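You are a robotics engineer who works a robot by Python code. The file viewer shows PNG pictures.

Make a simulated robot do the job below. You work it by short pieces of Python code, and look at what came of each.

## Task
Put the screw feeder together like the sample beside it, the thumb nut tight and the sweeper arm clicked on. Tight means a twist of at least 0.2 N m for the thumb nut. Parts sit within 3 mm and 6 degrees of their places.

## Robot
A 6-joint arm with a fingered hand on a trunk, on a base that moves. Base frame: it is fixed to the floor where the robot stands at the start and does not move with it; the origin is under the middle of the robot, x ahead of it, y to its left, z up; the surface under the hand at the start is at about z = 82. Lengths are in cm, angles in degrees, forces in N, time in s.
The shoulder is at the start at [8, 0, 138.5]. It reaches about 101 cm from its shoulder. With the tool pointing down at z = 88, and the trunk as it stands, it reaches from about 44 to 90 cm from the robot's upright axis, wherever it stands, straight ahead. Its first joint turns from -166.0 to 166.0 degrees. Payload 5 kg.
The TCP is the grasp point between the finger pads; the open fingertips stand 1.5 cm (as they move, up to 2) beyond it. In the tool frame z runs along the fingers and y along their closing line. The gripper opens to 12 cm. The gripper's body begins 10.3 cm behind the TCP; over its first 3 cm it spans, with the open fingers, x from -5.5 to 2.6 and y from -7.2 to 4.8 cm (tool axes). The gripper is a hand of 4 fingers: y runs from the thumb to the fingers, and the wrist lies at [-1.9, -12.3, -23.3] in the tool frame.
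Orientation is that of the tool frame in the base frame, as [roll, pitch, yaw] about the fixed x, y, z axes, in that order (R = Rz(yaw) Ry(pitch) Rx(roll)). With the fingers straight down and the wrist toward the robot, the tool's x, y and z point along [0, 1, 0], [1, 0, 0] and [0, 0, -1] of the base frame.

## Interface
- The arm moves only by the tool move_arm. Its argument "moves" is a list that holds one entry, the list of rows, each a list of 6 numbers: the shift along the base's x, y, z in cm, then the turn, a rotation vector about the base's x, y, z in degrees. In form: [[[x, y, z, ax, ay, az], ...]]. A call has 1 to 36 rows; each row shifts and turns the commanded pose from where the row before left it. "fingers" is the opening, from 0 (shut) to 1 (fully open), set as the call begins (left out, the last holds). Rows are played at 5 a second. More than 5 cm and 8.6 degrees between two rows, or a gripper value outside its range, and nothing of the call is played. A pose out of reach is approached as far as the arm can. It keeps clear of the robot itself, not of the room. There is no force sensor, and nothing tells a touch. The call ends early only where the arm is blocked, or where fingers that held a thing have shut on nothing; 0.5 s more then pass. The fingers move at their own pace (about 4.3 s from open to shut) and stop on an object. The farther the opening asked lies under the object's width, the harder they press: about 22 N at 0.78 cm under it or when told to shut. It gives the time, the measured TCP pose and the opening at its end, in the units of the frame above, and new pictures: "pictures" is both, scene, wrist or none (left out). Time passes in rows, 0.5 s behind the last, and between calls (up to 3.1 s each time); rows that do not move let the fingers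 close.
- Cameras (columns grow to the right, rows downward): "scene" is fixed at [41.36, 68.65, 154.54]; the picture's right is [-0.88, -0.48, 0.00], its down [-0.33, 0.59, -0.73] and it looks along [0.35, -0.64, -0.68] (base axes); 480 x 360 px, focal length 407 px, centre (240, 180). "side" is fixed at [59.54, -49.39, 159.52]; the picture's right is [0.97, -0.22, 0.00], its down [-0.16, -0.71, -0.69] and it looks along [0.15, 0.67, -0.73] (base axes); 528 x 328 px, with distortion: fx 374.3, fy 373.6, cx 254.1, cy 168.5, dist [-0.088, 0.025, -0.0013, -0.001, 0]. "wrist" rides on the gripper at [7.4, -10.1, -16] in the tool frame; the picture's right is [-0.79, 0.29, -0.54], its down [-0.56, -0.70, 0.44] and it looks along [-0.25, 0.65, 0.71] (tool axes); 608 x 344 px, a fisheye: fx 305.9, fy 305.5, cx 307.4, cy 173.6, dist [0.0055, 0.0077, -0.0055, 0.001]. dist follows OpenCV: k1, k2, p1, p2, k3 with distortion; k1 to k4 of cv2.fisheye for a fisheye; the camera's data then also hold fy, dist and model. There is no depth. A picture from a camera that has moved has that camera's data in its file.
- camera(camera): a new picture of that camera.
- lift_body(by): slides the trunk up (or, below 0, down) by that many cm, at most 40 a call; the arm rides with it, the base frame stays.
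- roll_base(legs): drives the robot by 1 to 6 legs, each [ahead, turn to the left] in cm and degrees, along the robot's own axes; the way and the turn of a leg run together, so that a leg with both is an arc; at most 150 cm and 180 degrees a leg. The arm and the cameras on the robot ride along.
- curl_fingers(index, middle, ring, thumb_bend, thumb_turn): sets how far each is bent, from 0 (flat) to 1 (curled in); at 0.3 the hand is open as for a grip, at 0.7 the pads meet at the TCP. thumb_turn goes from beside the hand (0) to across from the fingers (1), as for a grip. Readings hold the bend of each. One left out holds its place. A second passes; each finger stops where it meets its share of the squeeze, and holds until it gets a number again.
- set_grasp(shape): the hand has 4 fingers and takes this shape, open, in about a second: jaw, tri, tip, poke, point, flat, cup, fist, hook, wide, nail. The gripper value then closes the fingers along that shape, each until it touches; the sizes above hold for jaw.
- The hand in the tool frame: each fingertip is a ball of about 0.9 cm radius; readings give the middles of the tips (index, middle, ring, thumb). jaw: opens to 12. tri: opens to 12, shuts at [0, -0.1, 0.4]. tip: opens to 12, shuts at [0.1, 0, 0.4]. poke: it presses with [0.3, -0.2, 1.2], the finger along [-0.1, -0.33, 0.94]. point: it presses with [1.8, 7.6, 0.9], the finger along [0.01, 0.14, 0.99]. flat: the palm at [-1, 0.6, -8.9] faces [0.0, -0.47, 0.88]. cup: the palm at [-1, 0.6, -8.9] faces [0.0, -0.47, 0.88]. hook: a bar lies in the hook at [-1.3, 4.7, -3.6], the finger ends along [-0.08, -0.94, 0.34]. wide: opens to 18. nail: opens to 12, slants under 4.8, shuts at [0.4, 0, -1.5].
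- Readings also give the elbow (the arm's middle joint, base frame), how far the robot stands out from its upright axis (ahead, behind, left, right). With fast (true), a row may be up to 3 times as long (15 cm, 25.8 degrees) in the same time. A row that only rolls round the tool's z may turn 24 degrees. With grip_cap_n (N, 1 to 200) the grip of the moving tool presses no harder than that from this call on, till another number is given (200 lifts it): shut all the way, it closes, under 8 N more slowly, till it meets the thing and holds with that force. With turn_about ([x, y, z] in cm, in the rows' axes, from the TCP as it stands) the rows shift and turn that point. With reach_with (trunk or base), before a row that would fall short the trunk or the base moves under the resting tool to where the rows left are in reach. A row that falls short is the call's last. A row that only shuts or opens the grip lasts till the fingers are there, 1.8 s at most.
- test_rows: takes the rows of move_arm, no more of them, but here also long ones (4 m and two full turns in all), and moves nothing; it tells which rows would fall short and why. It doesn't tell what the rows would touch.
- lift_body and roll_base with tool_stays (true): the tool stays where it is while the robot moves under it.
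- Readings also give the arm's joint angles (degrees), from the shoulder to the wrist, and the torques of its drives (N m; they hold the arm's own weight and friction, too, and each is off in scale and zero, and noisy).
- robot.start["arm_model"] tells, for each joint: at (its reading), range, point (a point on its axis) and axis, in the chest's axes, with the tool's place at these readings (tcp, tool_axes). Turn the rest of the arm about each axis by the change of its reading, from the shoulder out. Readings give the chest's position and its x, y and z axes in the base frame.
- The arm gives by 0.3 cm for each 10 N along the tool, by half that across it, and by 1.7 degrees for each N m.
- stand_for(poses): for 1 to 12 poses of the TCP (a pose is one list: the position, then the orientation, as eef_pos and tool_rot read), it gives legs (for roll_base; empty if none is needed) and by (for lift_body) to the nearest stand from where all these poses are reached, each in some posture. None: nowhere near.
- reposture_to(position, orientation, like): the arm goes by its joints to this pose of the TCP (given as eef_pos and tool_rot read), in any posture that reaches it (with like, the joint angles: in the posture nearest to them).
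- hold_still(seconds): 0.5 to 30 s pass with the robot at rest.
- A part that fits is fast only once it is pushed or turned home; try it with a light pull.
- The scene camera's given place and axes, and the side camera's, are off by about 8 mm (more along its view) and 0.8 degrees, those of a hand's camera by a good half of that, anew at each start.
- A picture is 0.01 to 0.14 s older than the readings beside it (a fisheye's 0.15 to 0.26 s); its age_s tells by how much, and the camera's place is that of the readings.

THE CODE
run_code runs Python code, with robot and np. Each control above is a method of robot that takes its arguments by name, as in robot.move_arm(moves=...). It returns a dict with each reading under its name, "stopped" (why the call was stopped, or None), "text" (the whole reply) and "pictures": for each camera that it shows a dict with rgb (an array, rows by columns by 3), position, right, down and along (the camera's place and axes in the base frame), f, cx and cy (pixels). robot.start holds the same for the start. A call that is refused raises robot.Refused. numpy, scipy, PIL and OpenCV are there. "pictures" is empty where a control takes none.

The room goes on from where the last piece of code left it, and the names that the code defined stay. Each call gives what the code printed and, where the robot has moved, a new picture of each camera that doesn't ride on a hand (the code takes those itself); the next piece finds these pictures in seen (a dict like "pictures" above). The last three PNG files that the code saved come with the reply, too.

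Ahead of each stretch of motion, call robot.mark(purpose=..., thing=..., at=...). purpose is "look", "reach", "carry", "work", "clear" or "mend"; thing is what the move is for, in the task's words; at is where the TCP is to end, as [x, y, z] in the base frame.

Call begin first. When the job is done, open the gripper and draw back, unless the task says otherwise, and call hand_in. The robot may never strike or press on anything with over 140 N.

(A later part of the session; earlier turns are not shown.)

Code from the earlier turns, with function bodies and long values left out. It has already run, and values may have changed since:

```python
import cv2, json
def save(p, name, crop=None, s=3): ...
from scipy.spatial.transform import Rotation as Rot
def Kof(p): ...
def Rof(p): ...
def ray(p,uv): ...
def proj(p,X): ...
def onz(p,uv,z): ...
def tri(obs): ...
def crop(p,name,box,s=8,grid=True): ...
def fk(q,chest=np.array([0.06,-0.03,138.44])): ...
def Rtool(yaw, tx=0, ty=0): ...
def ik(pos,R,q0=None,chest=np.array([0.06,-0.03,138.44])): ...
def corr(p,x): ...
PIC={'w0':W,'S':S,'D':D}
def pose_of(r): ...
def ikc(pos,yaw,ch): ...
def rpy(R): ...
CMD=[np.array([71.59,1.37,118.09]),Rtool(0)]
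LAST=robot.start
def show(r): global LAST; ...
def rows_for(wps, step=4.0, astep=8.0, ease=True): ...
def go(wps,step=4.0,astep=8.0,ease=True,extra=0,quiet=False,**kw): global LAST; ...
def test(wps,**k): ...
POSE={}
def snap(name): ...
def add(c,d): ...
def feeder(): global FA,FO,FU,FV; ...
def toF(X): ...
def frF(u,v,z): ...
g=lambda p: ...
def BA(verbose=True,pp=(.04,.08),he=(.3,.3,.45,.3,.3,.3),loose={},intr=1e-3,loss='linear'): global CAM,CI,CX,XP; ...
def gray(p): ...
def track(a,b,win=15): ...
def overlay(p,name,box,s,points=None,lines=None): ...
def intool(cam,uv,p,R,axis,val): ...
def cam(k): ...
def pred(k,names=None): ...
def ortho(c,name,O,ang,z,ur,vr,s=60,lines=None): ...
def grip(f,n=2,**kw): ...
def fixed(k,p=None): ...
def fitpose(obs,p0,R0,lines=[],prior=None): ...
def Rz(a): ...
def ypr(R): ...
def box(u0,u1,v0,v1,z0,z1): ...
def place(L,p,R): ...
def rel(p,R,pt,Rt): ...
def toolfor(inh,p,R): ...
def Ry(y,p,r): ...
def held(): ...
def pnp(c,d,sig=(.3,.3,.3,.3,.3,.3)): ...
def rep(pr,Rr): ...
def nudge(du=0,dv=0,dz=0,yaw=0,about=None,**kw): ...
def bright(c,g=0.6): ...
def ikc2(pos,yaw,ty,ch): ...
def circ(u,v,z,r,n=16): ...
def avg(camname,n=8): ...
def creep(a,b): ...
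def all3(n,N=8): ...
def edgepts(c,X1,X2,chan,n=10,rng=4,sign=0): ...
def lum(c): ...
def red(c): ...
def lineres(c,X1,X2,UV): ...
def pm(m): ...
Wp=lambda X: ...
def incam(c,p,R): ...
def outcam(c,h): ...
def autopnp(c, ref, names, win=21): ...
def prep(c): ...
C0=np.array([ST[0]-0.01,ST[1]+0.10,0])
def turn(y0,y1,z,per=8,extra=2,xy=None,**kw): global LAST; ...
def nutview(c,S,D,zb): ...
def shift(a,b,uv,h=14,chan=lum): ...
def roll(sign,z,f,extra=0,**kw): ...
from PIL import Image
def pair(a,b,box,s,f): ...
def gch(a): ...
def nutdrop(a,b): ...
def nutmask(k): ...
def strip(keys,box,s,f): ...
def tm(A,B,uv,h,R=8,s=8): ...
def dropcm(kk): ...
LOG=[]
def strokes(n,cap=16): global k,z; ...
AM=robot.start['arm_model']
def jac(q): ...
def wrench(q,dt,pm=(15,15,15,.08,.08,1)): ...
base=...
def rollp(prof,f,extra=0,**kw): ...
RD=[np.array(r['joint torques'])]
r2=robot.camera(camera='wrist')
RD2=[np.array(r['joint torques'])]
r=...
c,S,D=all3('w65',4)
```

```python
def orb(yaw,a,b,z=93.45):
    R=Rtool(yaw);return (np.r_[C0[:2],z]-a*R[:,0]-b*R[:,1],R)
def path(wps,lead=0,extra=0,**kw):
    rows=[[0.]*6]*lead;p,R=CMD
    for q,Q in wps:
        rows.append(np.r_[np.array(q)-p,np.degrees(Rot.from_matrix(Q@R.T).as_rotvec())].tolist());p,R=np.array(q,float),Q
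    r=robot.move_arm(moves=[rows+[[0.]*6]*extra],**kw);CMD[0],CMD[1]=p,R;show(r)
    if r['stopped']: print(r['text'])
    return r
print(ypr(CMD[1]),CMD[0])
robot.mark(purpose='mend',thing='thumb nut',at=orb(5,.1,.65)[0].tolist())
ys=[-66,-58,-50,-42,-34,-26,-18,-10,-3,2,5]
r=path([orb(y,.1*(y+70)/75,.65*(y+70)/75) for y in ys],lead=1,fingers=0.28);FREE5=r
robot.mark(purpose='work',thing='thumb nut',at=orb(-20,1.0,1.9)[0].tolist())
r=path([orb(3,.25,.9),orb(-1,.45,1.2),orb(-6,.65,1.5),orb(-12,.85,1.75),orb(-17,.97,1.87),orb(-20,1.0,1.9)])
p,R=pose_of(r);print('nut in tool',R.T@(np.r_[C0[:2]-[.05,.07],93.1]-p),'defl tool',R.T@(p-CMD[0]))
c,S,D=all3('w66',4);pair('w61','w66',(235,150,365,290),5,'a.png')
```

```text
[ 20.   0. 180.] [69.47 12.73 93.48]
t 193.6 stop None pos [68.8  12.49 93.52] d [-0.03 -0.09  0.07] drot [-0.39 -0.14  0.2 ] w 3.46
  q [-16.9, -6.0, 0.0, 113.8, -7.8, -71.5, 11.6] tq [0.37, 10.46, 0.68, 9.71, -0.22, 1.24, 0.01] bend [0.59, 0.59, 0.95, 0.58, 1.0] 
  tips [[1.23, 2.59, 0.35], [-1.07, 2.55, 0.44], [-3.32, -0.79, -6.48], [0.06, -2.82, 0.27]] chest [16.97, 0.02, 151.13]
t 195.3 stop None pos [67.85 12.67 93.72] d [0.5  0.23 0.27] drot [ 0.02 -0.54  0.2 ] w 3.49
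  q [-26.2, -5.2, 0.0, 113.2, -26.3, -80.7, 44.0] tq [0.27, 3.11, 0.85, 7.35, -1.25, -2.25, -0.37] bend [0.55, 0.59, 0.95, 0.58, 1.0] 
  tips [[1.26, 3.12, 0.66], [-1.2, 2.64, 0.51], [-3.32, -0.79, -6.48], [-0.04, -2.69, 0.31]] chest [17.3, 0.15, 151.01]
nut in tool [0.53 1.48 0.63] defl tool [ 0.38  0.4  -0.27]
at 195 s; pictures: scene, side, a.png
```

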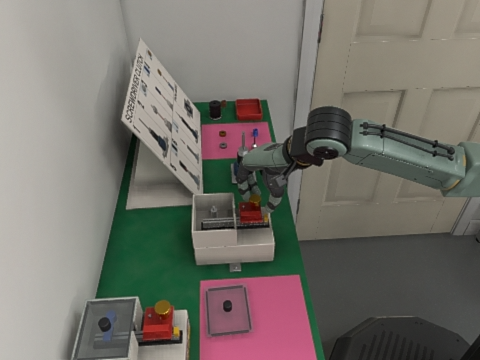

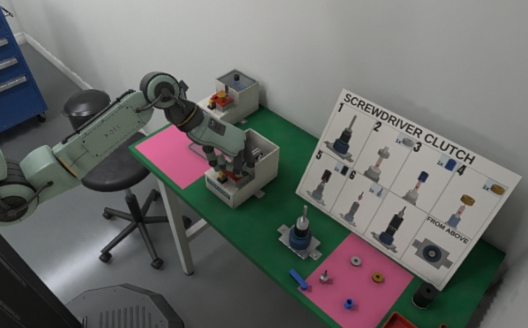

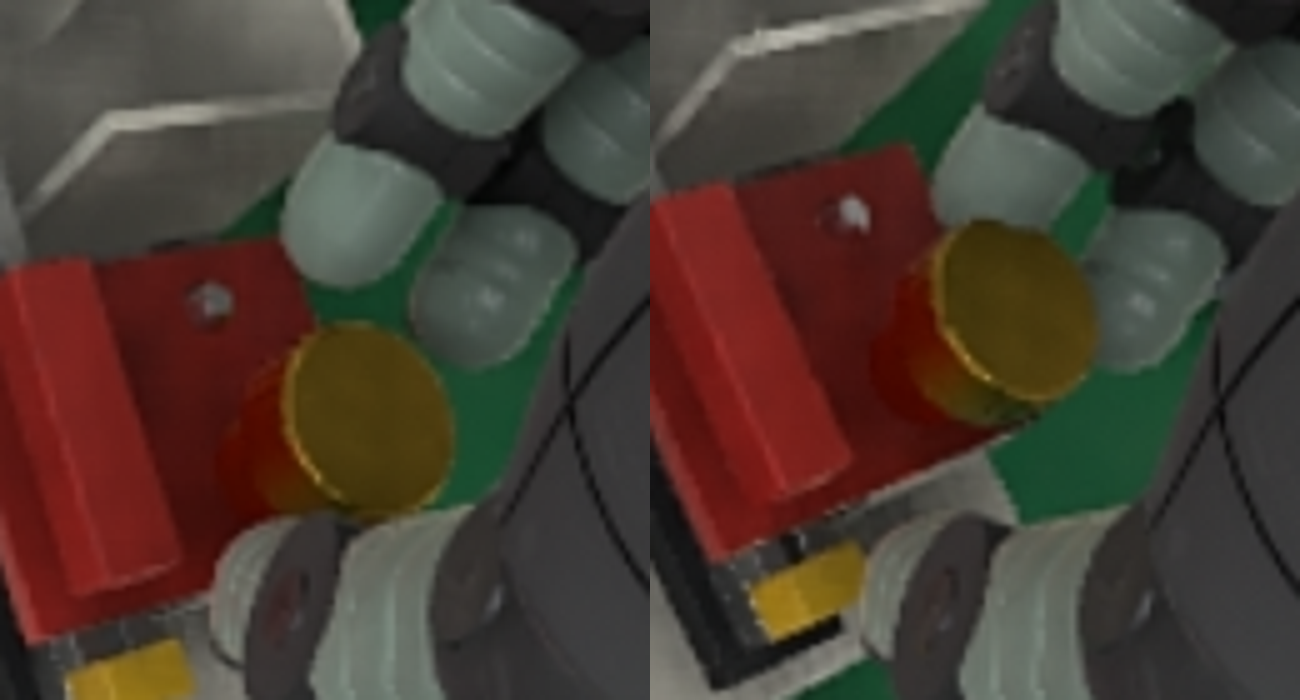

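```python
def chain(q):
    P=[np.array(p,float) for p in AM['point']];A=[np.array(a,float) for a in AM['axis']];t=np.array(AM['tcp'],float);Rs=[];Rc=np.eye(3)
    for i in range(7):
        if i!=2:
            Q=Rot.from_rotvec(A[i]/np.linalg.norm(A[i])*np.radians(q[i]-AM['at'][i])).as_matrix()
            for j in range(i+1,7): P[j]=P[i]+Q@(P[j]-P[i]);A[j]=Q@A[j]
            t=P[i]+Q@(t-P[i]);Rc=Q@Rc
        Rs.append(Rc)
    return P,A,t,Rc
def greg(q):
    P,A,t,Rc=chain(q);J=[0,1,3,4,5,6];up=np.array([0,0,1.]);cols=[]
    for X,last in [(P[3],1),(P[5],3),(t,6)]:
        cols.append([A[i]@np.cross((X-P[i])/100,up) if i<=last else 0 for i in J])
    for e in np.eye(3): cols.append([A[i]@np.cross(Rc@e*.1,up) for i in J])
    return np.c_[np.array(cols).T,np.eye(6)]
FR=[([-2.0,18.5,0,83.9,37.8,-110.8,-97.1],[-0.4,19.14,0.74,7.08,0.87,-0.42,0.14]),([-1.9,18.5,0,83.8,37.9,-110.9,-97.2],[-0.33,18.43,0.29,7.48,1.08,-0.42,0.05]),([-1.9,18.3,0,84.2,37.9,-110.7,-97.2],[-0.48,19.2,0.41,8.53,0.96,-0.57,0.12]),([-1.9,18.4,0,83.9,37.9,-110.7,-97.2],[-0.89,19.61,0.59,7.71,0.89,-0.53,0.13]),
([-22.1,-4.0,0,111.8,-19.5,-76.0,31.1],[0.71,11.03,0.83,8.74,-0.76,1.08,0.09]),([-22.6,-3.8,0,111.7,-20.6,-77.0,33.3],[-0.72,10.91,0.56,9.12,-0.86,1.07,0.14]),([-2.9,0.7,0,106.7,26.7,-80.8,-45.4],[0.19,13.51,0.04,8.61,0.74,0.6,0.15]),([-16.9,-6.0,0,113.8,-7.8,-71.5,11.6],[0.37,10.46,0.68,9.71,-0.22,1.24,0.01]),(robot.start['joint angles'],robot.start['joint torques'])]
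sg=np.array([.4,.6,.5,.1,.1,.05])
M=np.vstack([greg(q)/sg[:,None] for q,t in FR]+[np.c_[np.zeros((6,6)),np.diag(1/np.array([.7,1,.7,.2,.2,.15]))]]);b=np.concatenate([np.delete(t,2)/sg for q,t in FR]+[np.zeros(6)])
GP=np.linalg.lstsq(M,b,rcond=None)[0];print(GP);print(np.round((M@GP-b).reshape(-1,6)*sg,2))
def load(q,t,at=None):
    dt=np.insert(np.delete(np.array(t,float),2)-greg(q)@GP,2,0);w=wrench(q,dt,(30,30,30,.15,.15,1))[0];return w,dt
q70=[-31.6,10.2,0,95.2,-38.7,-109.1,89.5]
print('free strokes',load(q70,base));print('w59',load(LOG[-1]['joint angles'],LOG[-1]['joint torques']));print('w62',load([-31.4,10.8,0,94.5,-38.6,-108.7,89.2],np.mean(RD,0)));print('w64',load([-31.5,9.9,0,95.2,-39,-108.9,89.7],np.mean(RD2,0)))
w,dt=load(LAST['joint angles'],LAST['joint torques']);p,R=pose_of(LAST);print('now',w,dt,'tool',R.T@w[:3])
c=cam('w66');N=onz(c,(235+(1016-650)/5-.5,150+312/5-.5),93.7);print(N,R.T@(N-p))
```

```text
[   35.8  -1556.86  1582.72 -1943.33  -306.94  3740.49    -0.23     0.69
    -0.58    -0.22    -0.11    -0.04]
[[ 0.17 -0.05  0.51  0.09 -0.04 -0.06]
 [ 0.1   0.67  0.12 -0.13 -0.03  0.03]
 [ 0.25 -0.22 -0.97 -0.02  0.09 -0.02]
 [ 0.66 -0.57 -0.13  0.05  0.07 -0.04]
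 [-0.94  0.18  0.57  0.01  0.    0.02]
 [ 0.49  0.37  0.17  0.04  0.   -0.04]
 [-0.42 -0.76  0.18  0.09  0.04 -0.04]
 [-0.6  -0.03 -0.3  -0.08 -0.04  0.1 ]
 [ 0.35  0.18  0.14  0.01 -0.06  0.05]
 [-0.13  0.41 -0.41 -0.11 -0.06 -0.01]]
free strokes (array([ 5.8 ,  0.61, -1.64,  0.04,  0.05, -0.07]), array([ 0.75,  2.51,  0.  ,  0.4 , -0.05,  1.3 ,  0.27]))
w59 (array([ 8.8 ,  3.49, -1.46,  0.01,  0.04, -0.33]), array([-0.02,  5.04,  0.  ,  0.96,  0.09,  2.14,  0.61]))
w62 (array([-7.21, -1.65, -0.54,  0.05, -0.01, -0.27]), array([ 0.21, -4.46,  0.  , -1.06,  0.39, -2.02, -0.1 ]))
w64 (array([10.17, 11.69,  2.28,  0.03,  0.08, -0.12]), array([-3.56, 10.01,  0.  ,  3.12,  1.37,  3.4 ,  0.53]))
now [-12.64  -4.88   1.15  -0.02  -0.02  -0.12] [ 0.5  -7.31  0.   -1.7  -0.21 -3.11 -0.43] tool [ -8.87 -10.23  -1.27]
[69.31 12.65 93.7 ] [0.48 1.38 0.03]
at 195 s; pictures: none, as the robot has not moved
```

```python
def rep(name):
    global c,S,D
    w,dt=load(LAST['joint angles'],LAST['joint torques']);p,R=pose_of(LAST);F=R.T@w[:3]
    n=R.T@(np.r_[C0[:2]-[.1,.08],93.1]-p);T=np.array(LAST['fingertips'])
    print('W',w,'F tool',F,'dir',np.degrees(np.arctan2(-F[0],-F[1])),'Mz about nut',w[5]-np.cross(R@n/100,w[:3])[2],'\n nut',n,'angles',[(np.round(np.degrees(np.arctan2(*(T[i,:2]-n[:2])))),np.round(np.linalg.norm(T[i,:2]-n[:2]),2)) for i in (0,1,3)])
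    if name: c,S,D=all3(name,4)
rep(None)
robot.mark(purpose='work',thing='thumb nut',at=orb(-45,.8,2.8)[0].tolist())
r=path([orb(-22,.97,2.1),orb(-26,.9,2.4),orb(-31,.85,2.65),orb(-37,.8,2.8),orb(-42,.8,2.8),orb(-45,.8,2.8)])
rep('w67');pair('w66','w67',(235,140,365,280),5,'a.png')
```

```text
W [-12.64  -4.88   1.15  -0.02  -0.02  -0.12] F tool [ -8.87 -10.23  -1.27] dir 40.91286326862266 Mz about nut -0.04068531367822033 
 nut [0.5  1.43 0.63] angles [(np.float64(24.0), np.float64(1.85)), (np.float64(-55.0), np.float64(2.08)), (np.float64(-173.0), np.float64(4.16))]
t 197.1 stop None pos [68.22 13.66 93.64] d [ 1.29 -0.49  0.19] drot [-0.35 -1.06  0.1 ] w 3.59
  q [-33.4, 1.6, 0.0, 105.9, -37.3, -96.2, 70.3] tq [-8.52, 1.65, 0.47, 5.83, 2.97, -5.19, -0.71] bend [0.56, 0.55, 0.95, 0.58, 1.0] 
  tips [[1.23, 2.85, 0.49], [-1.12, 2.99, 0.64], [-3.32, -0.79, -6.48], [-0.04, -2.69, 0.31]] chest [17.53, -0.18, 150.97]
W [-31.04   9.2    2.46  -0.06  -0.08  -0.37] F tool [-15.37 -28.43  -3.09] dir 28.39939099982635 Mz about nut -0.1605810518096933 
 nut [0.1  1.52 0.57] angles [(np.float64(40.0), np.float64(1.75)), (np.float64(-40.0), np.float64(1.91)), (np.float64(-178.0), np.float64(4.21))]
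at 197 s; pictures: scene, side, a.png
```

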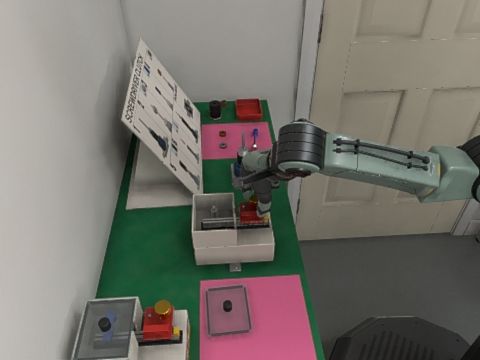

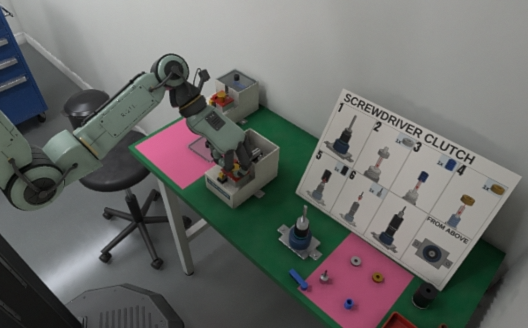

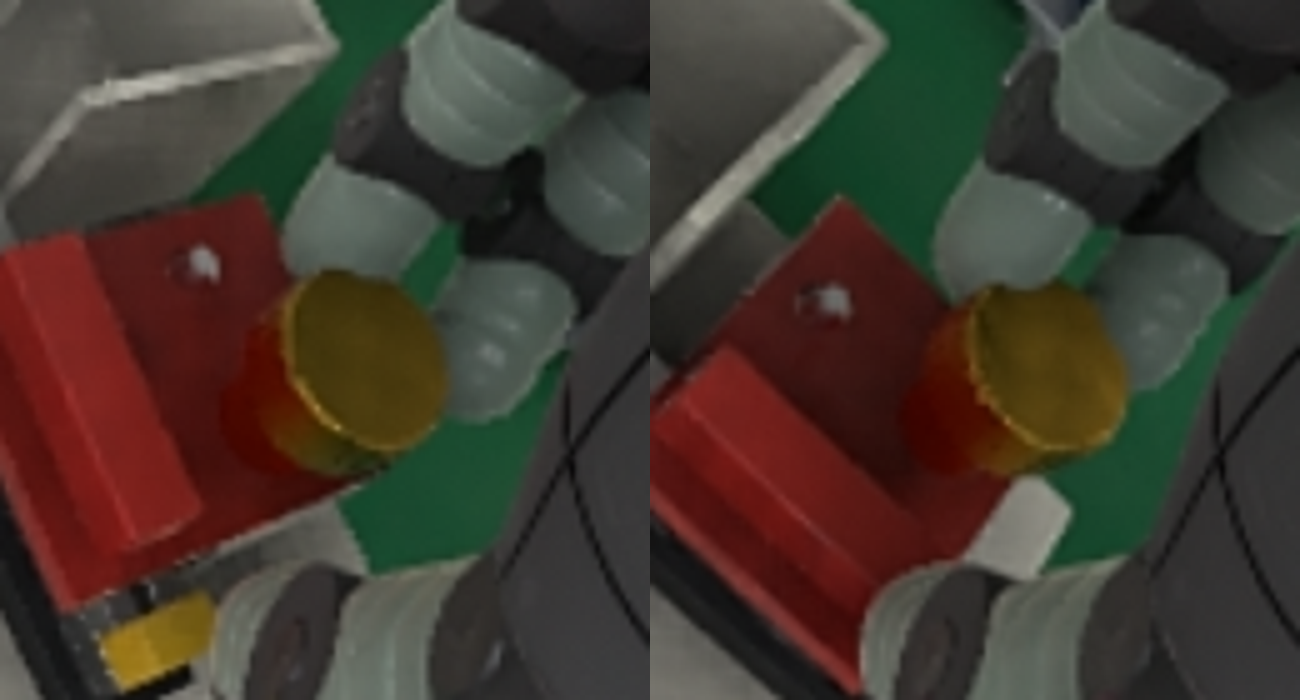

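```python
robot.mark(purpose='work',thing='thumb nut',at=orb(-70,1.0,3.1)[0].tolist())
print(robot.test_rows(moves=[[np.r_[orb(-70,1.0,3.1)[0]-CMD[0],0,0,-25].tolist()]])['text'])
r=path([orb(-48,.83,2.9),orb(-55,.9,3.05),orb(-62,.96,3.1),orb(-67.5,1.0,3.1),orb(-70,1.0,3.1)])
rep('w68');pair('w67','w68',(235,140,365,280),5,'a.png')
```

```text
every row is in reach
fingertips at the last pose, as now bent (base frame): [[69.6, 12.9, 93.0], [67.5, 12.0, 92.9], [64.1, 14.9, 100.0], [66.5, 17.8, 93.2]]
t 198.6 stop None pos [69.19 14.25 93.61] d [ 1.72 -1.06  0.16] drot [-0.63 -0.88  0.8 ] w 3.58
  q [-34.8, 10.5, 0.0, 94.8, -39.9, -109.9, 91.7] tq [-17.82, 6.14, 0.72, 5.51, 7.61, -7.23, -1.25] bend [0.59, 0.54, 0.95, 0.58, 1.0] 
  tips [[1.12, 2.5, 0.46], [-1.19, 3.21, 0.58], [-3.32, -0.79, -6.48], [-0.04, -2.69, 0.31]] chest [17.83, -0.47, 150.94]
W [-41.87  27.53   2.12  -0.01  -0.05  -0.67] F tool [-29.34 -40.56  -3.07] dir 35.87687128749 Mz about nut -0.05333884140505529 
 nut [-0.4   1.55  0.53] angles [(np.float64(58.0), np.float64(1.79)), (np.float64(-25.0), np.float64(1.84)), (np.float64(175.0), np.float64(4.25))]
at 199 s; pictures: scene, side, a.png
```

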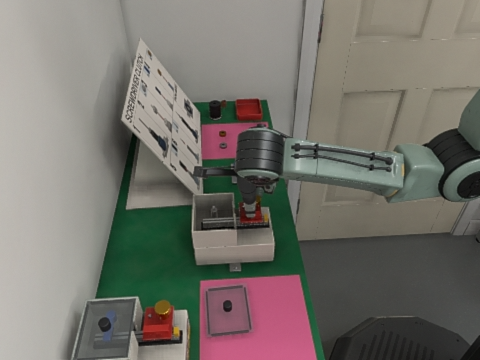

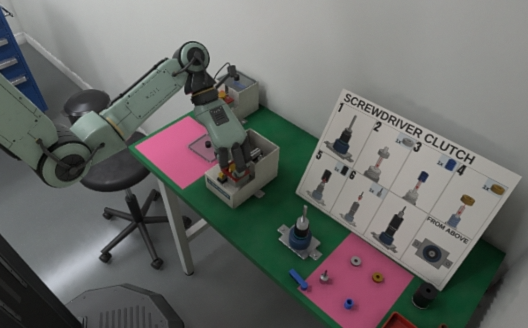

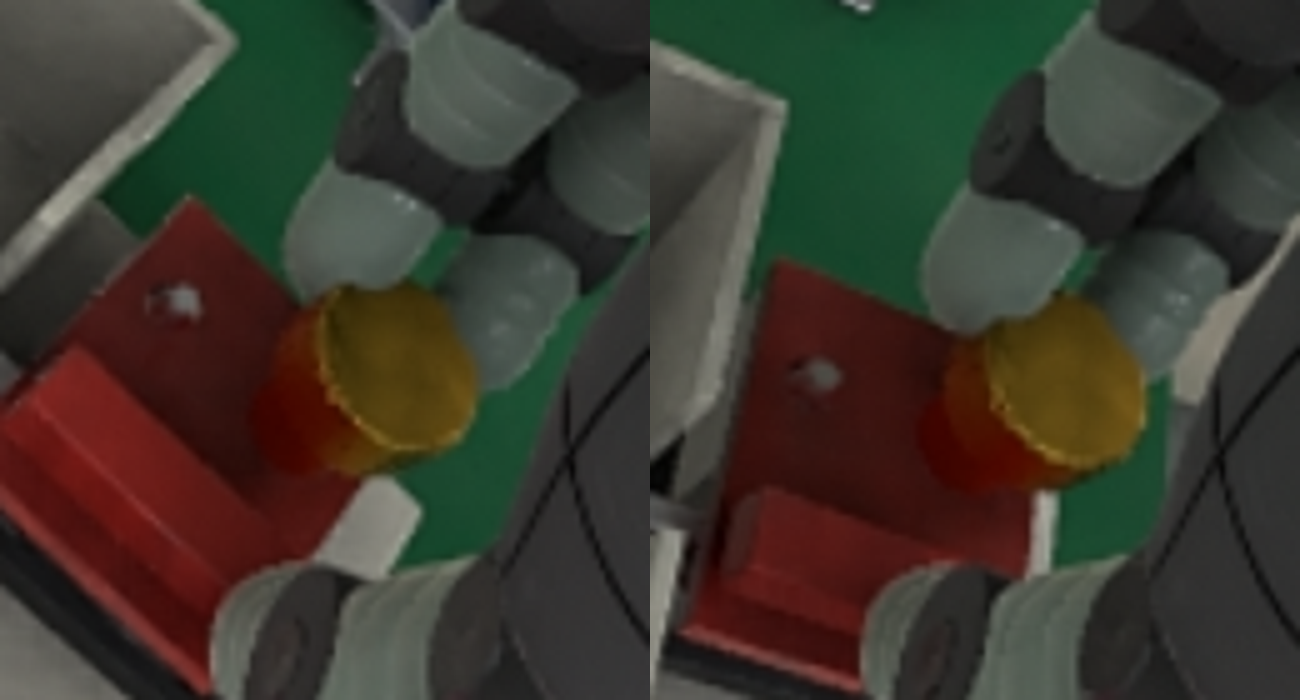

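```python
RD3=[LAST]
for i in range(2):
    r=robot.hold_still(seconds=0.5);show(r);RD3.append(r)
def nutload(q,t,p,zc=93.2):
    J=jac(q);rv=(np.r_[C0[:2]-[.1,.08],zc]-np.array(p))/100
    Jn=np.c_[J[:,:3]+np.cross(J[:,3:],rv),J[:,5]];dt=np.delete(np.array(t,float),2)-greg(q)@GP
    s=np.hypot(np.array([.4,.6,.5,.12,.12,.05]),.04*np.abs(dt));Cv=np.linalg.inv((Jn/s[:,None]).T@(Jn/s[:,None]));x=Cv@(Jn/s[:,None]).T@(dt/s)
    return np.round(x,2),np.round(np.sqrt(Cv[3,3]),2),np.round(dt/(Jn@x),2)
for r in RD3: print(nutload(r['joint angles'],r['joint torques'],r['eef_pos']))
print('w67',nutload([-33.4,1.6,0,105.9,-37.3,-96.2,70.3],[-8.52,1.65,0.47,5.83,2.97,-5.19,-0.71],[68.22,13.66,93.64]))
print('w66',nutload([-26.2,-5.2,0,113.2,-26.3,-80.7,44.0],[0.27,3.11,0.85,7.35,-1.25,-2.25,-0.37],[67.85,12.67,93.72]))
print('free',nutload(q70,base,[69.26,12.6,93.6]));print('w59',nutload(LOG[-1]['joint angles'],LOG[-1]['joint torques'],LOG[-1]['eef_pos']))
print('w60',nutload([-31.4,10.9,0,94.1,-39,-108.5,89.8],[-2.16,10.31,0.55,6.22,-0.35,-3.81,-0.57],[69.99,12.75,93.41]))
print('w62',nutload([-31.4,10.8,0,94.5,-38.6,-108.7,89.2],np.mean(RD,0),[69.75,12.77,93.41]));print('w64',nutload([-31.5,9.9,0,95.2,-39,-108.9,89.7],np.mean(RD2,0),[69,12.2,93.5]))
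rep('w69');pair('w68','w69',(235,140,365,280),5,'a.png')
```

```text
t 199.1 stop None pos [69.01 14.07 93.54] d [ 1.54 -1.24  0.09] drot [-0.63 -0.88  0.8 ] w 3.53
  q [-34.7, 10.4, 0.0, 94.8, -39.9, -109.9, 91.6] tq [-18.72, 6.81, 0.49, 5.76, 7.77, -6.55, -1.2] bend [0.6, 0.55, 0.95, 0.58, 1.0] 
  tips [[1.12, 2.38, 0.51], [-1.19, 3.21, 0.58], [-3.32, -0.79, -6.48], [-0.04, -2.69, 0.31]] chest [17.74, -0.53, 151.02]
t 199.6 stop None pos [69.15 13.91 93.63] d [ 1.68 -1.4   0.18] drot [-0.63 -0.88  0.8 ] w 3.53
  q [-34.6, 10.5, 0.0, 94.8, -39.9, -109.8, 91.6] tq [-18.79, 6.54, 0.64, 5.45, 8.04, -7.25, -1.28] bend [0.6, 0.55, 0.95, 0.58, 1.0] 
  tips [[1.11, 2.33, 0.41], [-1.03, 3.09, 0.54], [-3.32, -0.79, -6.48], [-0.04, -2.69, 0.31]] chest [17.79, -0.57, 151.02]
(array([-41.21,  27.41,   2.13,  -0.16]), np.float64(0.1), array([1.02, 1.05, 0.93, 0.99, 0.99, 0.99]))
(array([-39.5 ,  29.14,   1.26,  -0.25]), np.float64(0.1), array([1.04, 1.08, 0.89, 0.97, 0.98, 0.99]))
(array([-41.92,  29.37,   2.13,  -0.31]), np.float64(0.1), array([1.02, 1.03, 0.98, 0.98, 0.99, 1.  ]))
w67 (array([-30.41,   8.93,   2.65,  -0.19]), np.float64(0.08), array([1.09, 1.05, 1.07, 0.96, 0.98, 0.99]))
w66 (array([-12.37,  -4.91,   1.25,  -0.05]), np.float64(0.07), array([0.74, 1.03, 1.02, 1.16, 0.99, 0.99]))
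free (array([ 5.38,  0.84, -1.77, -0.06]), np.float64(0.06), array([2.07, 1.18, 1.2 , 0.48, 0.98, 0.97]))
w59 (array([ 8.38,  3.51, -1.44, -0.29]), np.float64(0.07), array([0.11, 1.11, 0.82, 1.35, 0.99, 0.99]))
w60 (array([-15.6 ,   0.42,   2.39,  -0.08]), np.float64(0.07), array([0.94, 0.94, 1.12, 1.02, 1.01, 1.01]))
w62 (array([-7.04, -1.39, -0.78, -0.29]), np.float64(0.06), array([11.9 ,  1.06,  0.71,  1.1 ,  1.  ,  1.01]))
w64 (array([ 9.48, 11.66,  2.15, -0.08]), np.float64(0.07), array([0.91, 1.09, 0.94, 1.04, 0.98, 0.98]))
W [-42.6   29.58   2.23  -0.02  -0.04  -0.69] F tool [-29.29 -42.73  -3.21] dir 34.429543200553844 Mz about nut -0.2178414390405038 
 nut [-0.24  1.24  0.55] angles [(np.float64(51.0), np.float64(1.73)), (np.float64(-23.0), np.float64(2.01)), (np.float64(177.0), np.float64(3.94))]
at 200 s; pictures: scene, side, a.png
```

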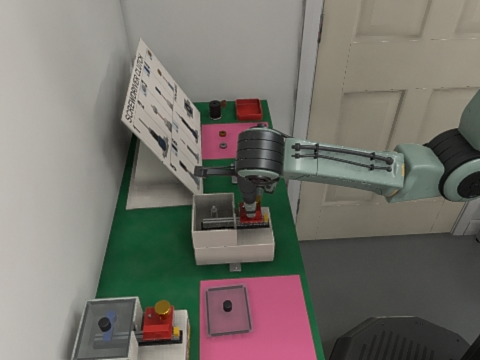

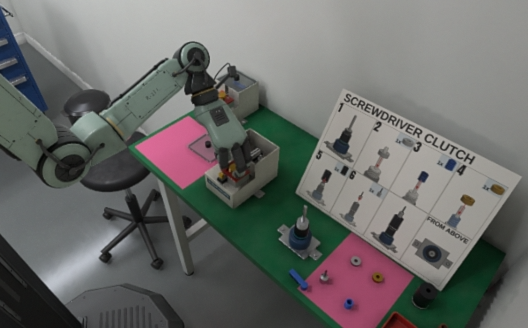

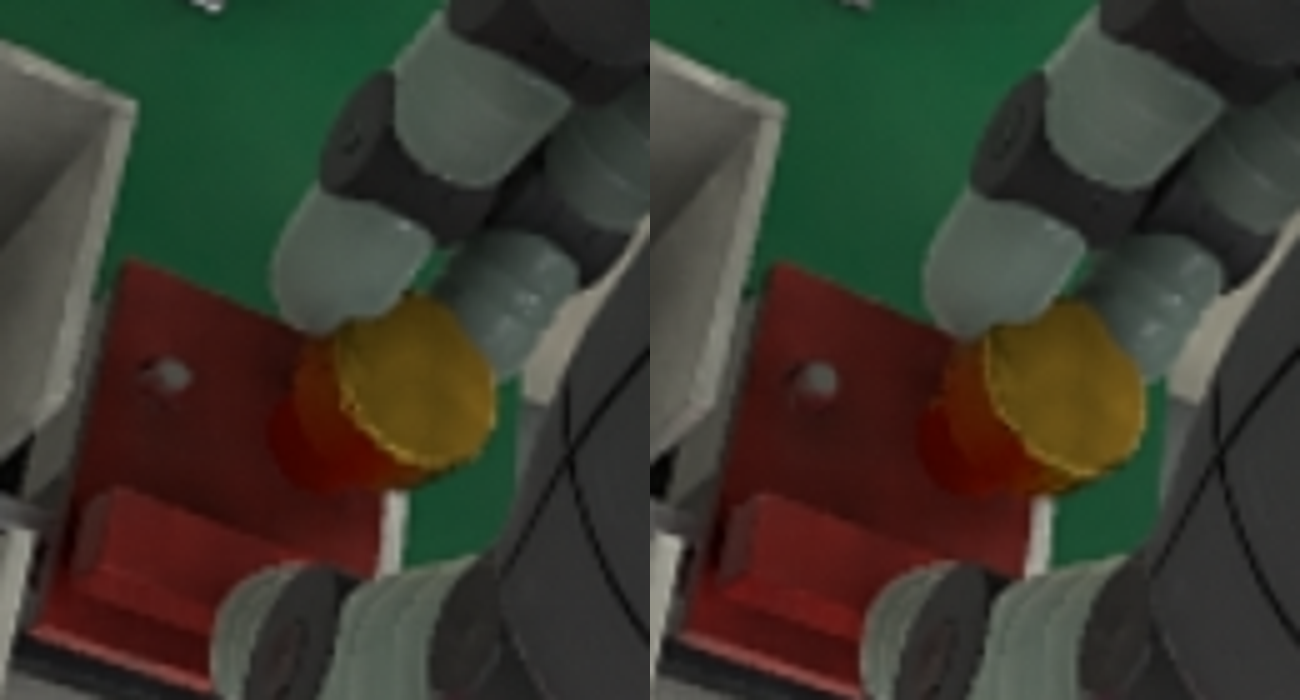

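```python
print(LAST['text'])
def views(X,maxd=60):
    out=[]
    for kk in PIC:
        if kk in 'SD': continue
        c=cam(kk);uv=proj(c,X);d=np.linalg.norm(X-c['position'])
        if 10<uv[0]<598 and 10<uv[1]<334 and d<maxd and (X-c['position'])@c['along']>0: out.append((round(d,1),kk,np.round(uv).astype(int).tolist()))
    return sorted(out)
def sheet(X,keys,rad,f,size=360,nc=4,lines=None):
    o=Image.new('RGB',(size*nc,size*((len(keys)+nc-1)//nc)))
    for i,kk in enumerate(keys):
        c=cam(kk) if isinstance(kk,str) else kk;uv=proj(c,X);h=int(rad*c['f']/np.linalg.norm(X-c['position']))
        u,v=int(uv[0]),int(uv[1]);im=Image.fromarray(np.clip(255*(c['rgb']/255.)**.75,0,255).astype(np.uint8)).crop((u-h,v-h,u+h,v+h)).resize((size,size),Image.BICUBIC)
        im=np.array(im);s=size/(2*h)
        for L in (lines or []):
            U=(proj(c,np.array(L,float))-[u-h,v-h]+.5)*s;cv2.polylines(im,[np.round(U).astype(np.int32)],False,(255,255,0),1,cv2.LINE_AA)
        cv2.putText(im,'%s %d,%d s%.2f'%(kk if isinstance(kk,str) else '',u-h,v-h,s),(4,14),0,.45,(255,255,0),1);o.paste(Image.fromarray(im),(size*(i%nc),size*(i//nc)))
    o.save(f)
X=(XP['hub']+XP['armtip'])/2;V=views(X);print(V)
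def blue(kk,X):
    c=cam(kk);u,v=proj(c,X).astype(int);a=c['rgb'][v-2:v+3,u-2:u+3].mean((0,1));return a[2]>a[0]+25
ks=[v[1] for v in V if blue(v[1],X)];print(ks)
sheet(X,ks[:12],4.5,'a.png');sheet(X,ks[12:22]+[S,D],4.5,'b.png')
X2=(XP['shub']+XP['stip'])/2;V2=views(X2);print(V2);sheet(X2,[v[1] for v in V2 if v[2][0]<330 or v[2][1]<90][:10]+[S,D],7,'c.png')
```

```text
time_s: 199.6
eef_pos: [69.15, 13.91, 93.63]
tool_rot: [179.1, -0.6, 20.8]
width: 3.53
shape: tri
bend: [0.6, 0.55, 0.95, 0.58, 1.0]
fingertips: [[1.11, 2.33, 0.41], [-1.03, 3.09, 0.54], [-3.32, -0.79, -6.48], [-0.04, -2.69, 0.31]]
joint angles: [-34.6, 10.5, 0.0, 94.8, -39.9, -109.8, 91.6]
joint torques: [-18.79, 6.54, 0.64, 5.45, 8.04, -7.25, -1.28]
elbow: [34.33, 6.51, 111.7]
trunk travel left (down, up): [-79.0, 5.0]
robot x, y, heading: [16.92, 0.3, -0.2]
stands out: [56.5, 29.6, 33.8, 33.8]
chest position: [17.79, -0.57, 151.02]
chest axes: [[1.0, -0.0005, -0.0055], [0.0005, 1.0, 0.0039], [0.0055, -0.0039, 1.0]]
[(np.float64(34.3), 'w5', [397, 160]), (np.float64(34.3), 'w6', [398, 160]), (np.float64(36.0), 'w4', [372, 172]), (np.float64(43.9), 'w7', [328, 185]), (np.float64(45.7), 'w3', [366, 237]), (np.float64(45.9), 'w2', [365, 241]), (np.float64(45.9), 'w64', [327, 98]), (np.float64(46.0), 'w65', [327, 99]), (np.float64(46.2), 'w57', [330, 99]), (np.float64(46.3), 'w55', [331, 99]), (np.float64(46.3), 'w59', [328, 100]), (np.float64(46.3), 'w60', [333, 104]), (np.float64(46.4), 'w47', [330, 101]), (np.float64(46.4), 'w49', [329, 100]), (np.float64(46.4), 'w51', [330, 100]), (np.float64(46.4), 'w53', [331, 100]), (np.float64(46.4), 'w62', [334, 102]), (np.float64(46.4), 'w63', [334, 102]), (np.float64(46.5), 'w45', [329, 101]), (np.float64(46.6), 'w42', [329, 102]), (np.float64(46.6), 'w43', [328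, 101]), (np.float64(46.9), 'w61', [428, 254]), (np.float64(47.4), 'w35', [376, 235]), (np.float64(47.8), 'w66', [419, 221]), (np.float64(47.8), 'w69', [334, 100]), (np.float64(47.9), 'w68', [335, 101]), (np.float64(48.4), 'w34', [367, 118]), (np.float64(48.6), 'w33', [366, 120]), (np.float64(48.7), 'w67', [384, 153]), (np.float64(48.8), 'w32', [362, 123]), (np.float64(49.0), 'w31', [352, 120]), (np.float64(49.1), 'w1', [352, 295]), (np.float64(50.9), 'w12', [387, 142]), (np.float64(51.3), 'w11', [381, 143]), (np.float64(52.3), 'w10', [366, 150]), (np.float64(53.5), 'w8', [331, 134]), (np.float64(53.7), 'w9', [354, 157]), (np.float64(55.9), 'w13', [361, 149]), (np.float64(57.2), 'w0', [282, 301])]
['w65', 'w60', 'w51', 'w62', 'w63', 'w42', 'w43', 'w69', 'w68', 'w31', 'w8']
[(np.float64(28.1), 'w30', [116, 59]), (np.float64(36.8), 'w14', [272, 79]), (np.float64(53.0), 'w52', [455, 132]), (np.float64(53.0), 'w56', [456, 133]), (np.float64(53.1), 'w44', [454, 133]), (np.float64(53.1), 'w48', [454, 134]), (np.float64(53.1), 'w54', [456, 133]), (np.float64(53.2), 'w40', [450, 127]), (np.float64(53.2), 'w46', [454, 132]), (np.float64(53.2), 'w50', [455, 132]), (np.float64(53.2), 'w58', [454, 132]), (np.float64(53.3), 'w39', [450, 127]), (np.float64(53.7), 'w38', [444, 131])]
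at 200 s; pictures: a.png, b.png, c.png
```

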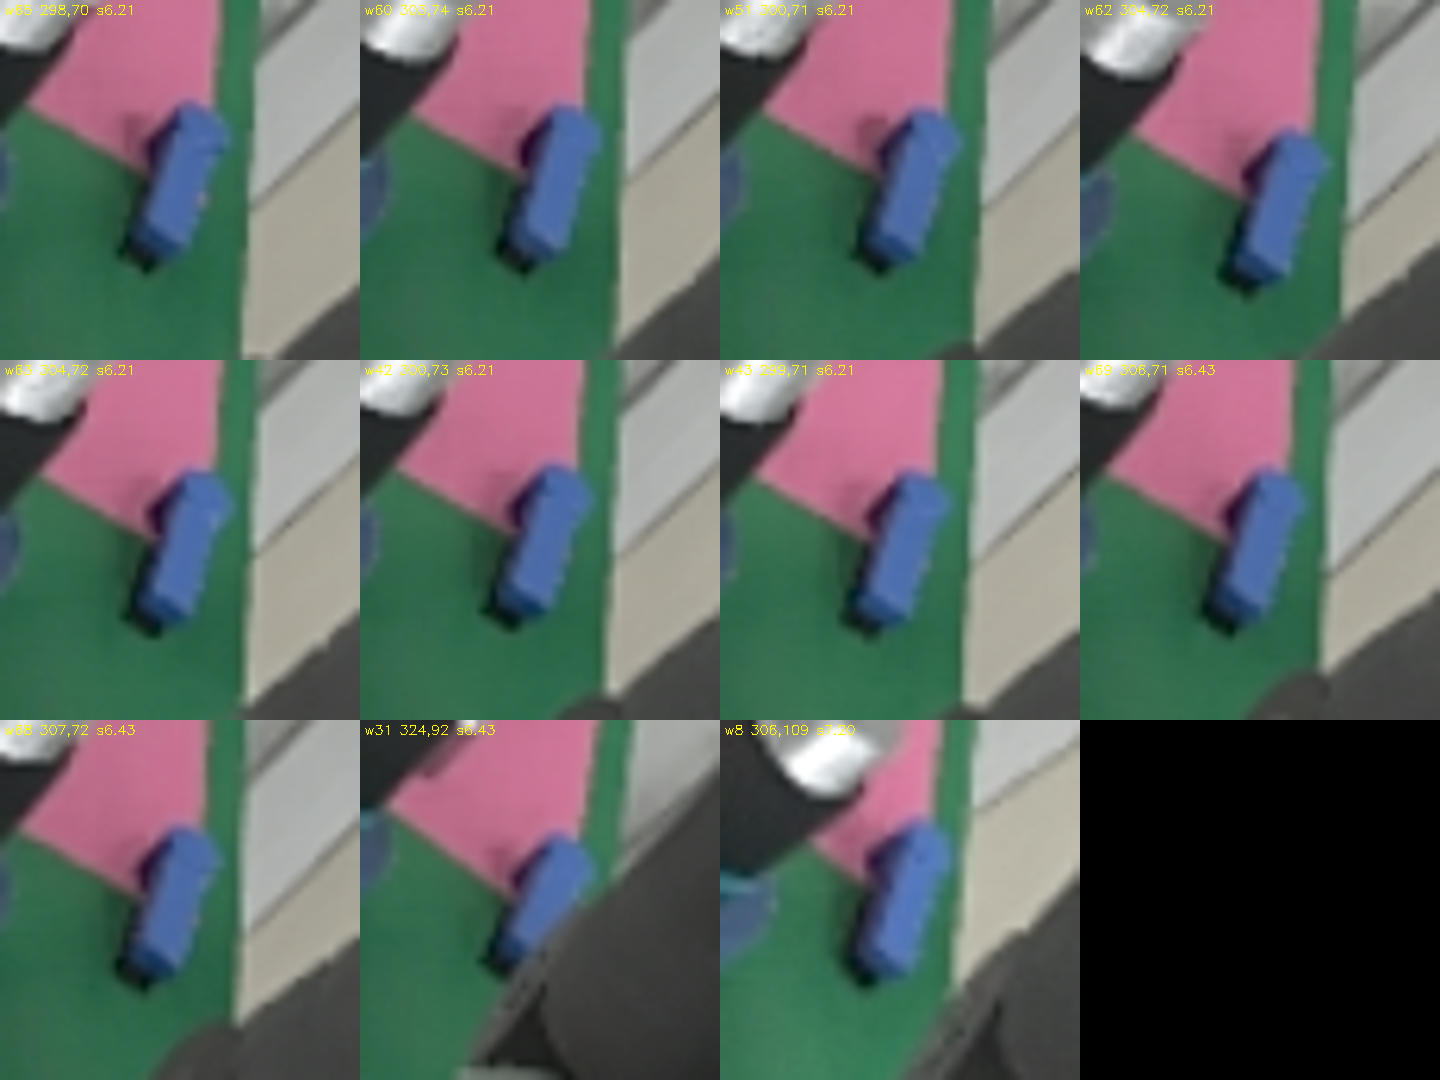

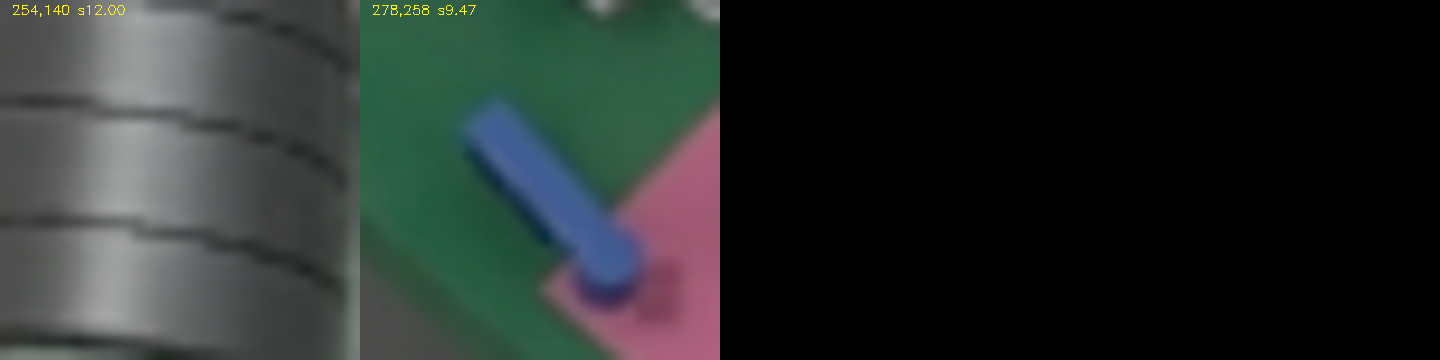

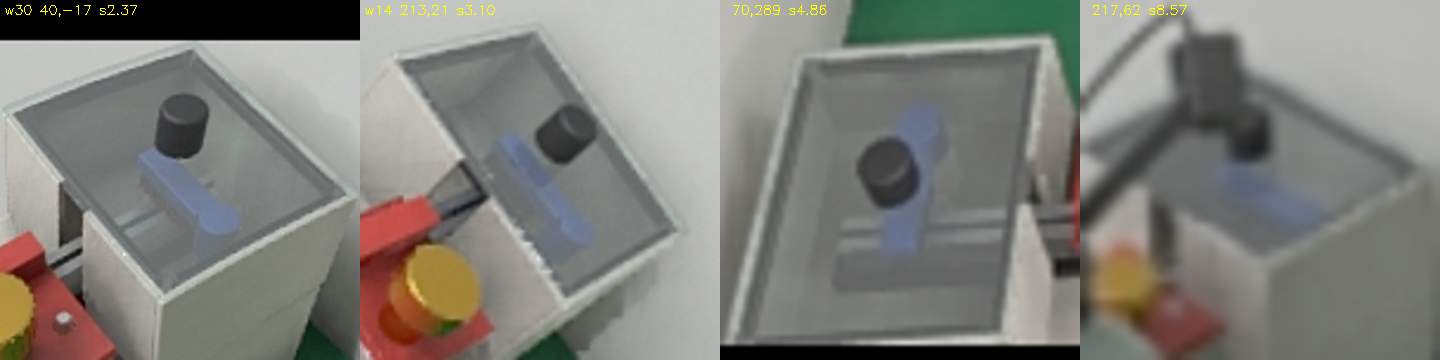

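```python
def ontoolx(kk,uv,x):
    c=cam(kk);p,R=POSE[kk][0];o=R.T@(c['position']-p);d=R.T@ray(c,uv);return o+d*(x-o[0])/d[0]
c=cam('w61');p,R=POSE['w61'][0]
HP={'iT':np.array([1.15,2.57,.5]),'iD':ontoolx('w61',(306.5,167.5),2.1),'iP':ontoolx('w61',(337,132),2.4),'tT':np.array([0,-2.72,.33]),'tI':ontoolx('w61',(292,271),1.0),'tM':ontoolx('w61',(328,268),1.2)}
print(HP)
def ring(Cc,r,ax=0):
    t=np.linspace(0,2*np.pi,25);return np.array(Cc)+r*np.c_[0*t,np.cos(t),np.sin(t)]
overlay(bright(c,.8),'a.png',(250,90,420,320),5,{n_:proj(c,p+R@v_) for n_,v_ in HP.items()},[p+ring(v_,.9)@R.T for v_ in HP.values()])
for kk in ['w31','w32','w33','w34','w35','w36']: print(kk,POSE[kk][0][0],ypr(POSE[kk][0][1]))
o=Image.new('RGB',(1440,1000))
for i,kk in enumerate(['w5','w7','w57','w31','w34','w60']): o.paste(Image.fromarray(np.clip(255*(PIC[kk]['rgb']/255.)**.8,0,255).astype(np.uint8)).crop((230,144,422,344)).resize((480,500),Image.BICUBIC),(480*(i%3),500*(i//3)))
o.save('b.png')
```

```text
{'iT': array([1.15, 2.57, 0.5 ]), 'iD': array([ 2.1 ,  3.64, -0.92]), 'iP': array([ 2.4 ,  4.12, -4.45]), 'tT': array([ 0.  , -2.72,  0.33]), 'tI': array([ 1.  , -3.75, -1.88]), 'tM': array([ 1.2 , -4.54, -5.56])}
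w31 [68.44 14.82 92.52] [ 30.1  -0.2 175.7]
w32 [68.23 14.92 91.64] [ 32.5  -0.4 175.7]
w33 [68.24 15.17 91.  ] [ 32.5  -0.4 175.7]
w34 [68.21 15.12 90.52] [ 32.5  -0.4 175.7]
w35 [70.99  8.91 99.1 ] [ 65.1   0.  179.7]
w36 [ 94.3  -16.34  88.06] [ 90.2  -0.1 180. ]
at 200 s; pictures: a.png, b.png
```

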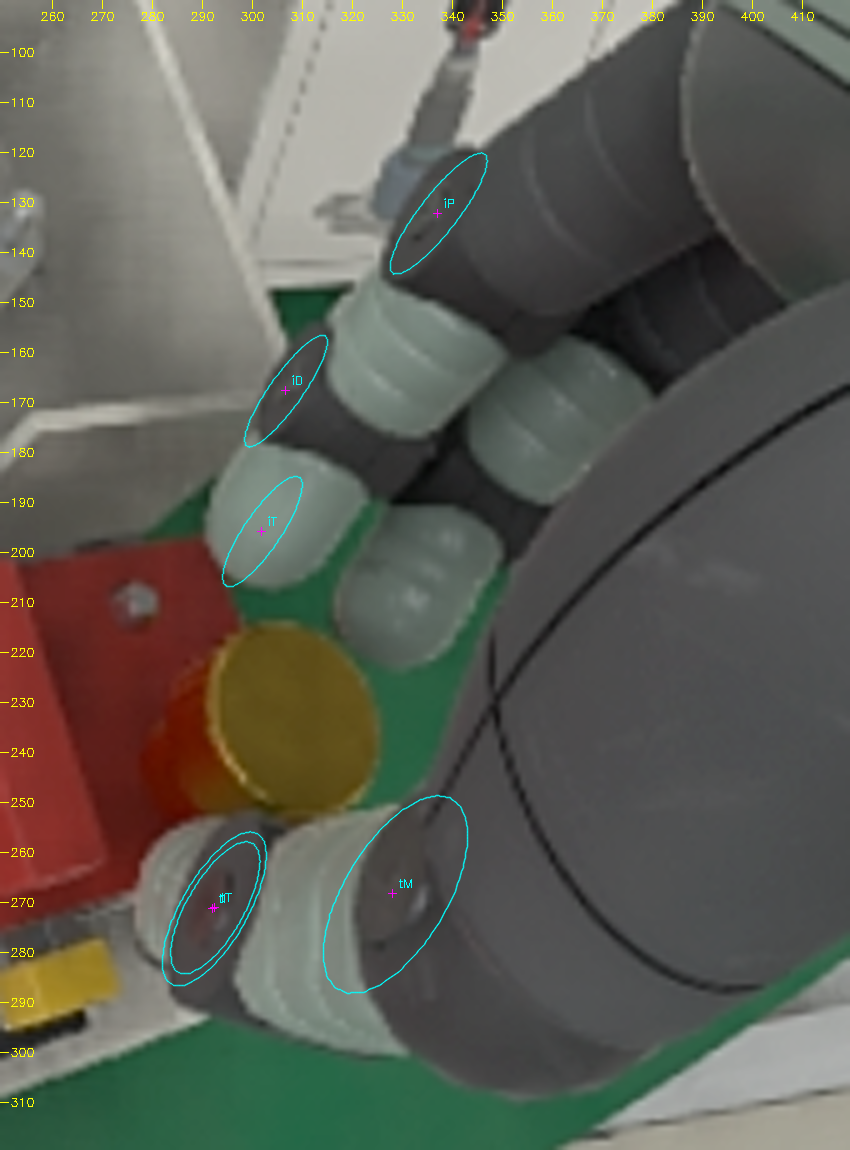

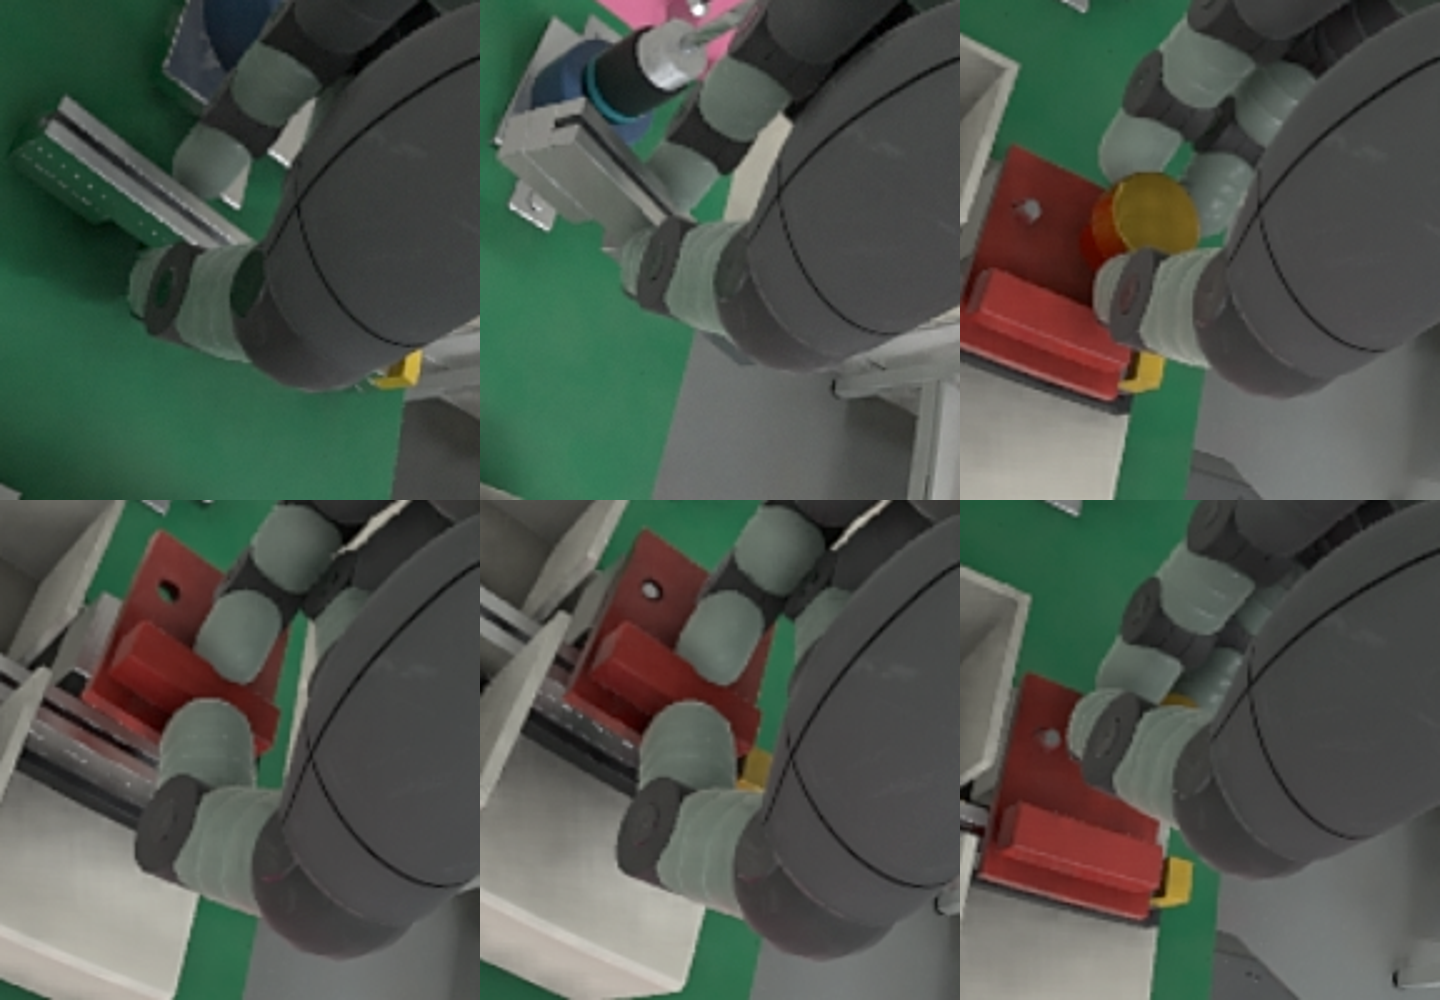

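```python
XB=np.array([83.85,-15.65,85.]);V=views(XB);print(V)
ks=[v[1] for v in V if v[2][0]<300 or (v[2][0]<335 and v[2][1]<125)]
LB=[[[83.85,-15.65,82.2],[83.85,-15.65,87.3]]]
print(ks);sheet(XB,['w7','w3','w59','w42','w8','w0','w1','w36','w37',cam('S') if 'S' in CAM else S,D],5,'a.png',lines=LB)
```

```text
[(np.float64(34.9), 'w5', [388, 107]), (np.float64(34.9), 'w6', [389, 107]), (np.float64(36.4), 'w4', [364, 122]), (np.float64(44.2), 'w7', [322, 143]), (np.float64(47.0), 'w3', [369, 198]), (np.float64(47.2), 'w2', [369, 202]), (np.float64(47.4), 'w41', [457, 331]), (np.float64(47.4), 'w64', [313, 62]), (np.float64(47.5), 'w65', [313, 63]), (np.float64(47.7), 'w57', [317, 63]), (np.float64(47.7), 'w60', [319, 68]), (np.float64(47.8), 'w55', [317, 63]), (np.float64(47.8), 'w59', [315, 64]), (np.float64(47.8), 'w62', [320, 66]), (np.float64(47.8), 'w63', [320, 66]), (np.float64(47.9), 'w45', [315, 65]), (np.float64(47.9), 'w47', [317, 65]), (np.float64(47.9), 'w49', [315, 64]), (np.float64(47.9), 'w51', [316, 64]), (np.float64(47.9), 'w53', [317, 64]), (np.float64(48.0), 'w43', [315, 65]), (np.float64(48.1), 'w42', [316, 67]), (np.float64(49.4), 'w35', [383, 199]), (np.float64(49.4), 'w68', [322, 66]), (np.float64(49.4), 'w69', [321, 65]), (np.float64(49.5), 'w61', [439, 220]), (np.float64(50.5), 'w34', [357, 84]), (np.float64(50.5), 'w66', [426, 187]), (np.float64(50.7), 'w33', [356, 86]), (np.float64(50.8), 'w1', [368, 263]), (np.float64(50.9), 'w32', [352, 89]), (np.float64(50.9), 'w67', [381, 118]), (np.float64(51.0), 'w31', [342, 86]), (np.float64(52.3), 'w12', [380, 107]), (np.float64(52.6), 'w11', [375, 109]), (np.float64(53.6), 'w10', [360, 116]), (np.float64(54.5), 'w8', [323, 101]), (np.float64(55.0), 'w9', [349, 124]), (np.float64(57.0), 'w13', [355, 117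]), (np.float64(58.4), 'w0', [302, 276])]
['w64', 'w65', 'w57', 'w60', 'w55', 'w59', 'w62', 'w63', 'w45', 'w47', 'w49', 'w51', 'w53', 'w43', 'w42', 'w68', 'w69', 'w8']
at 200 s; pictures: a.png
```

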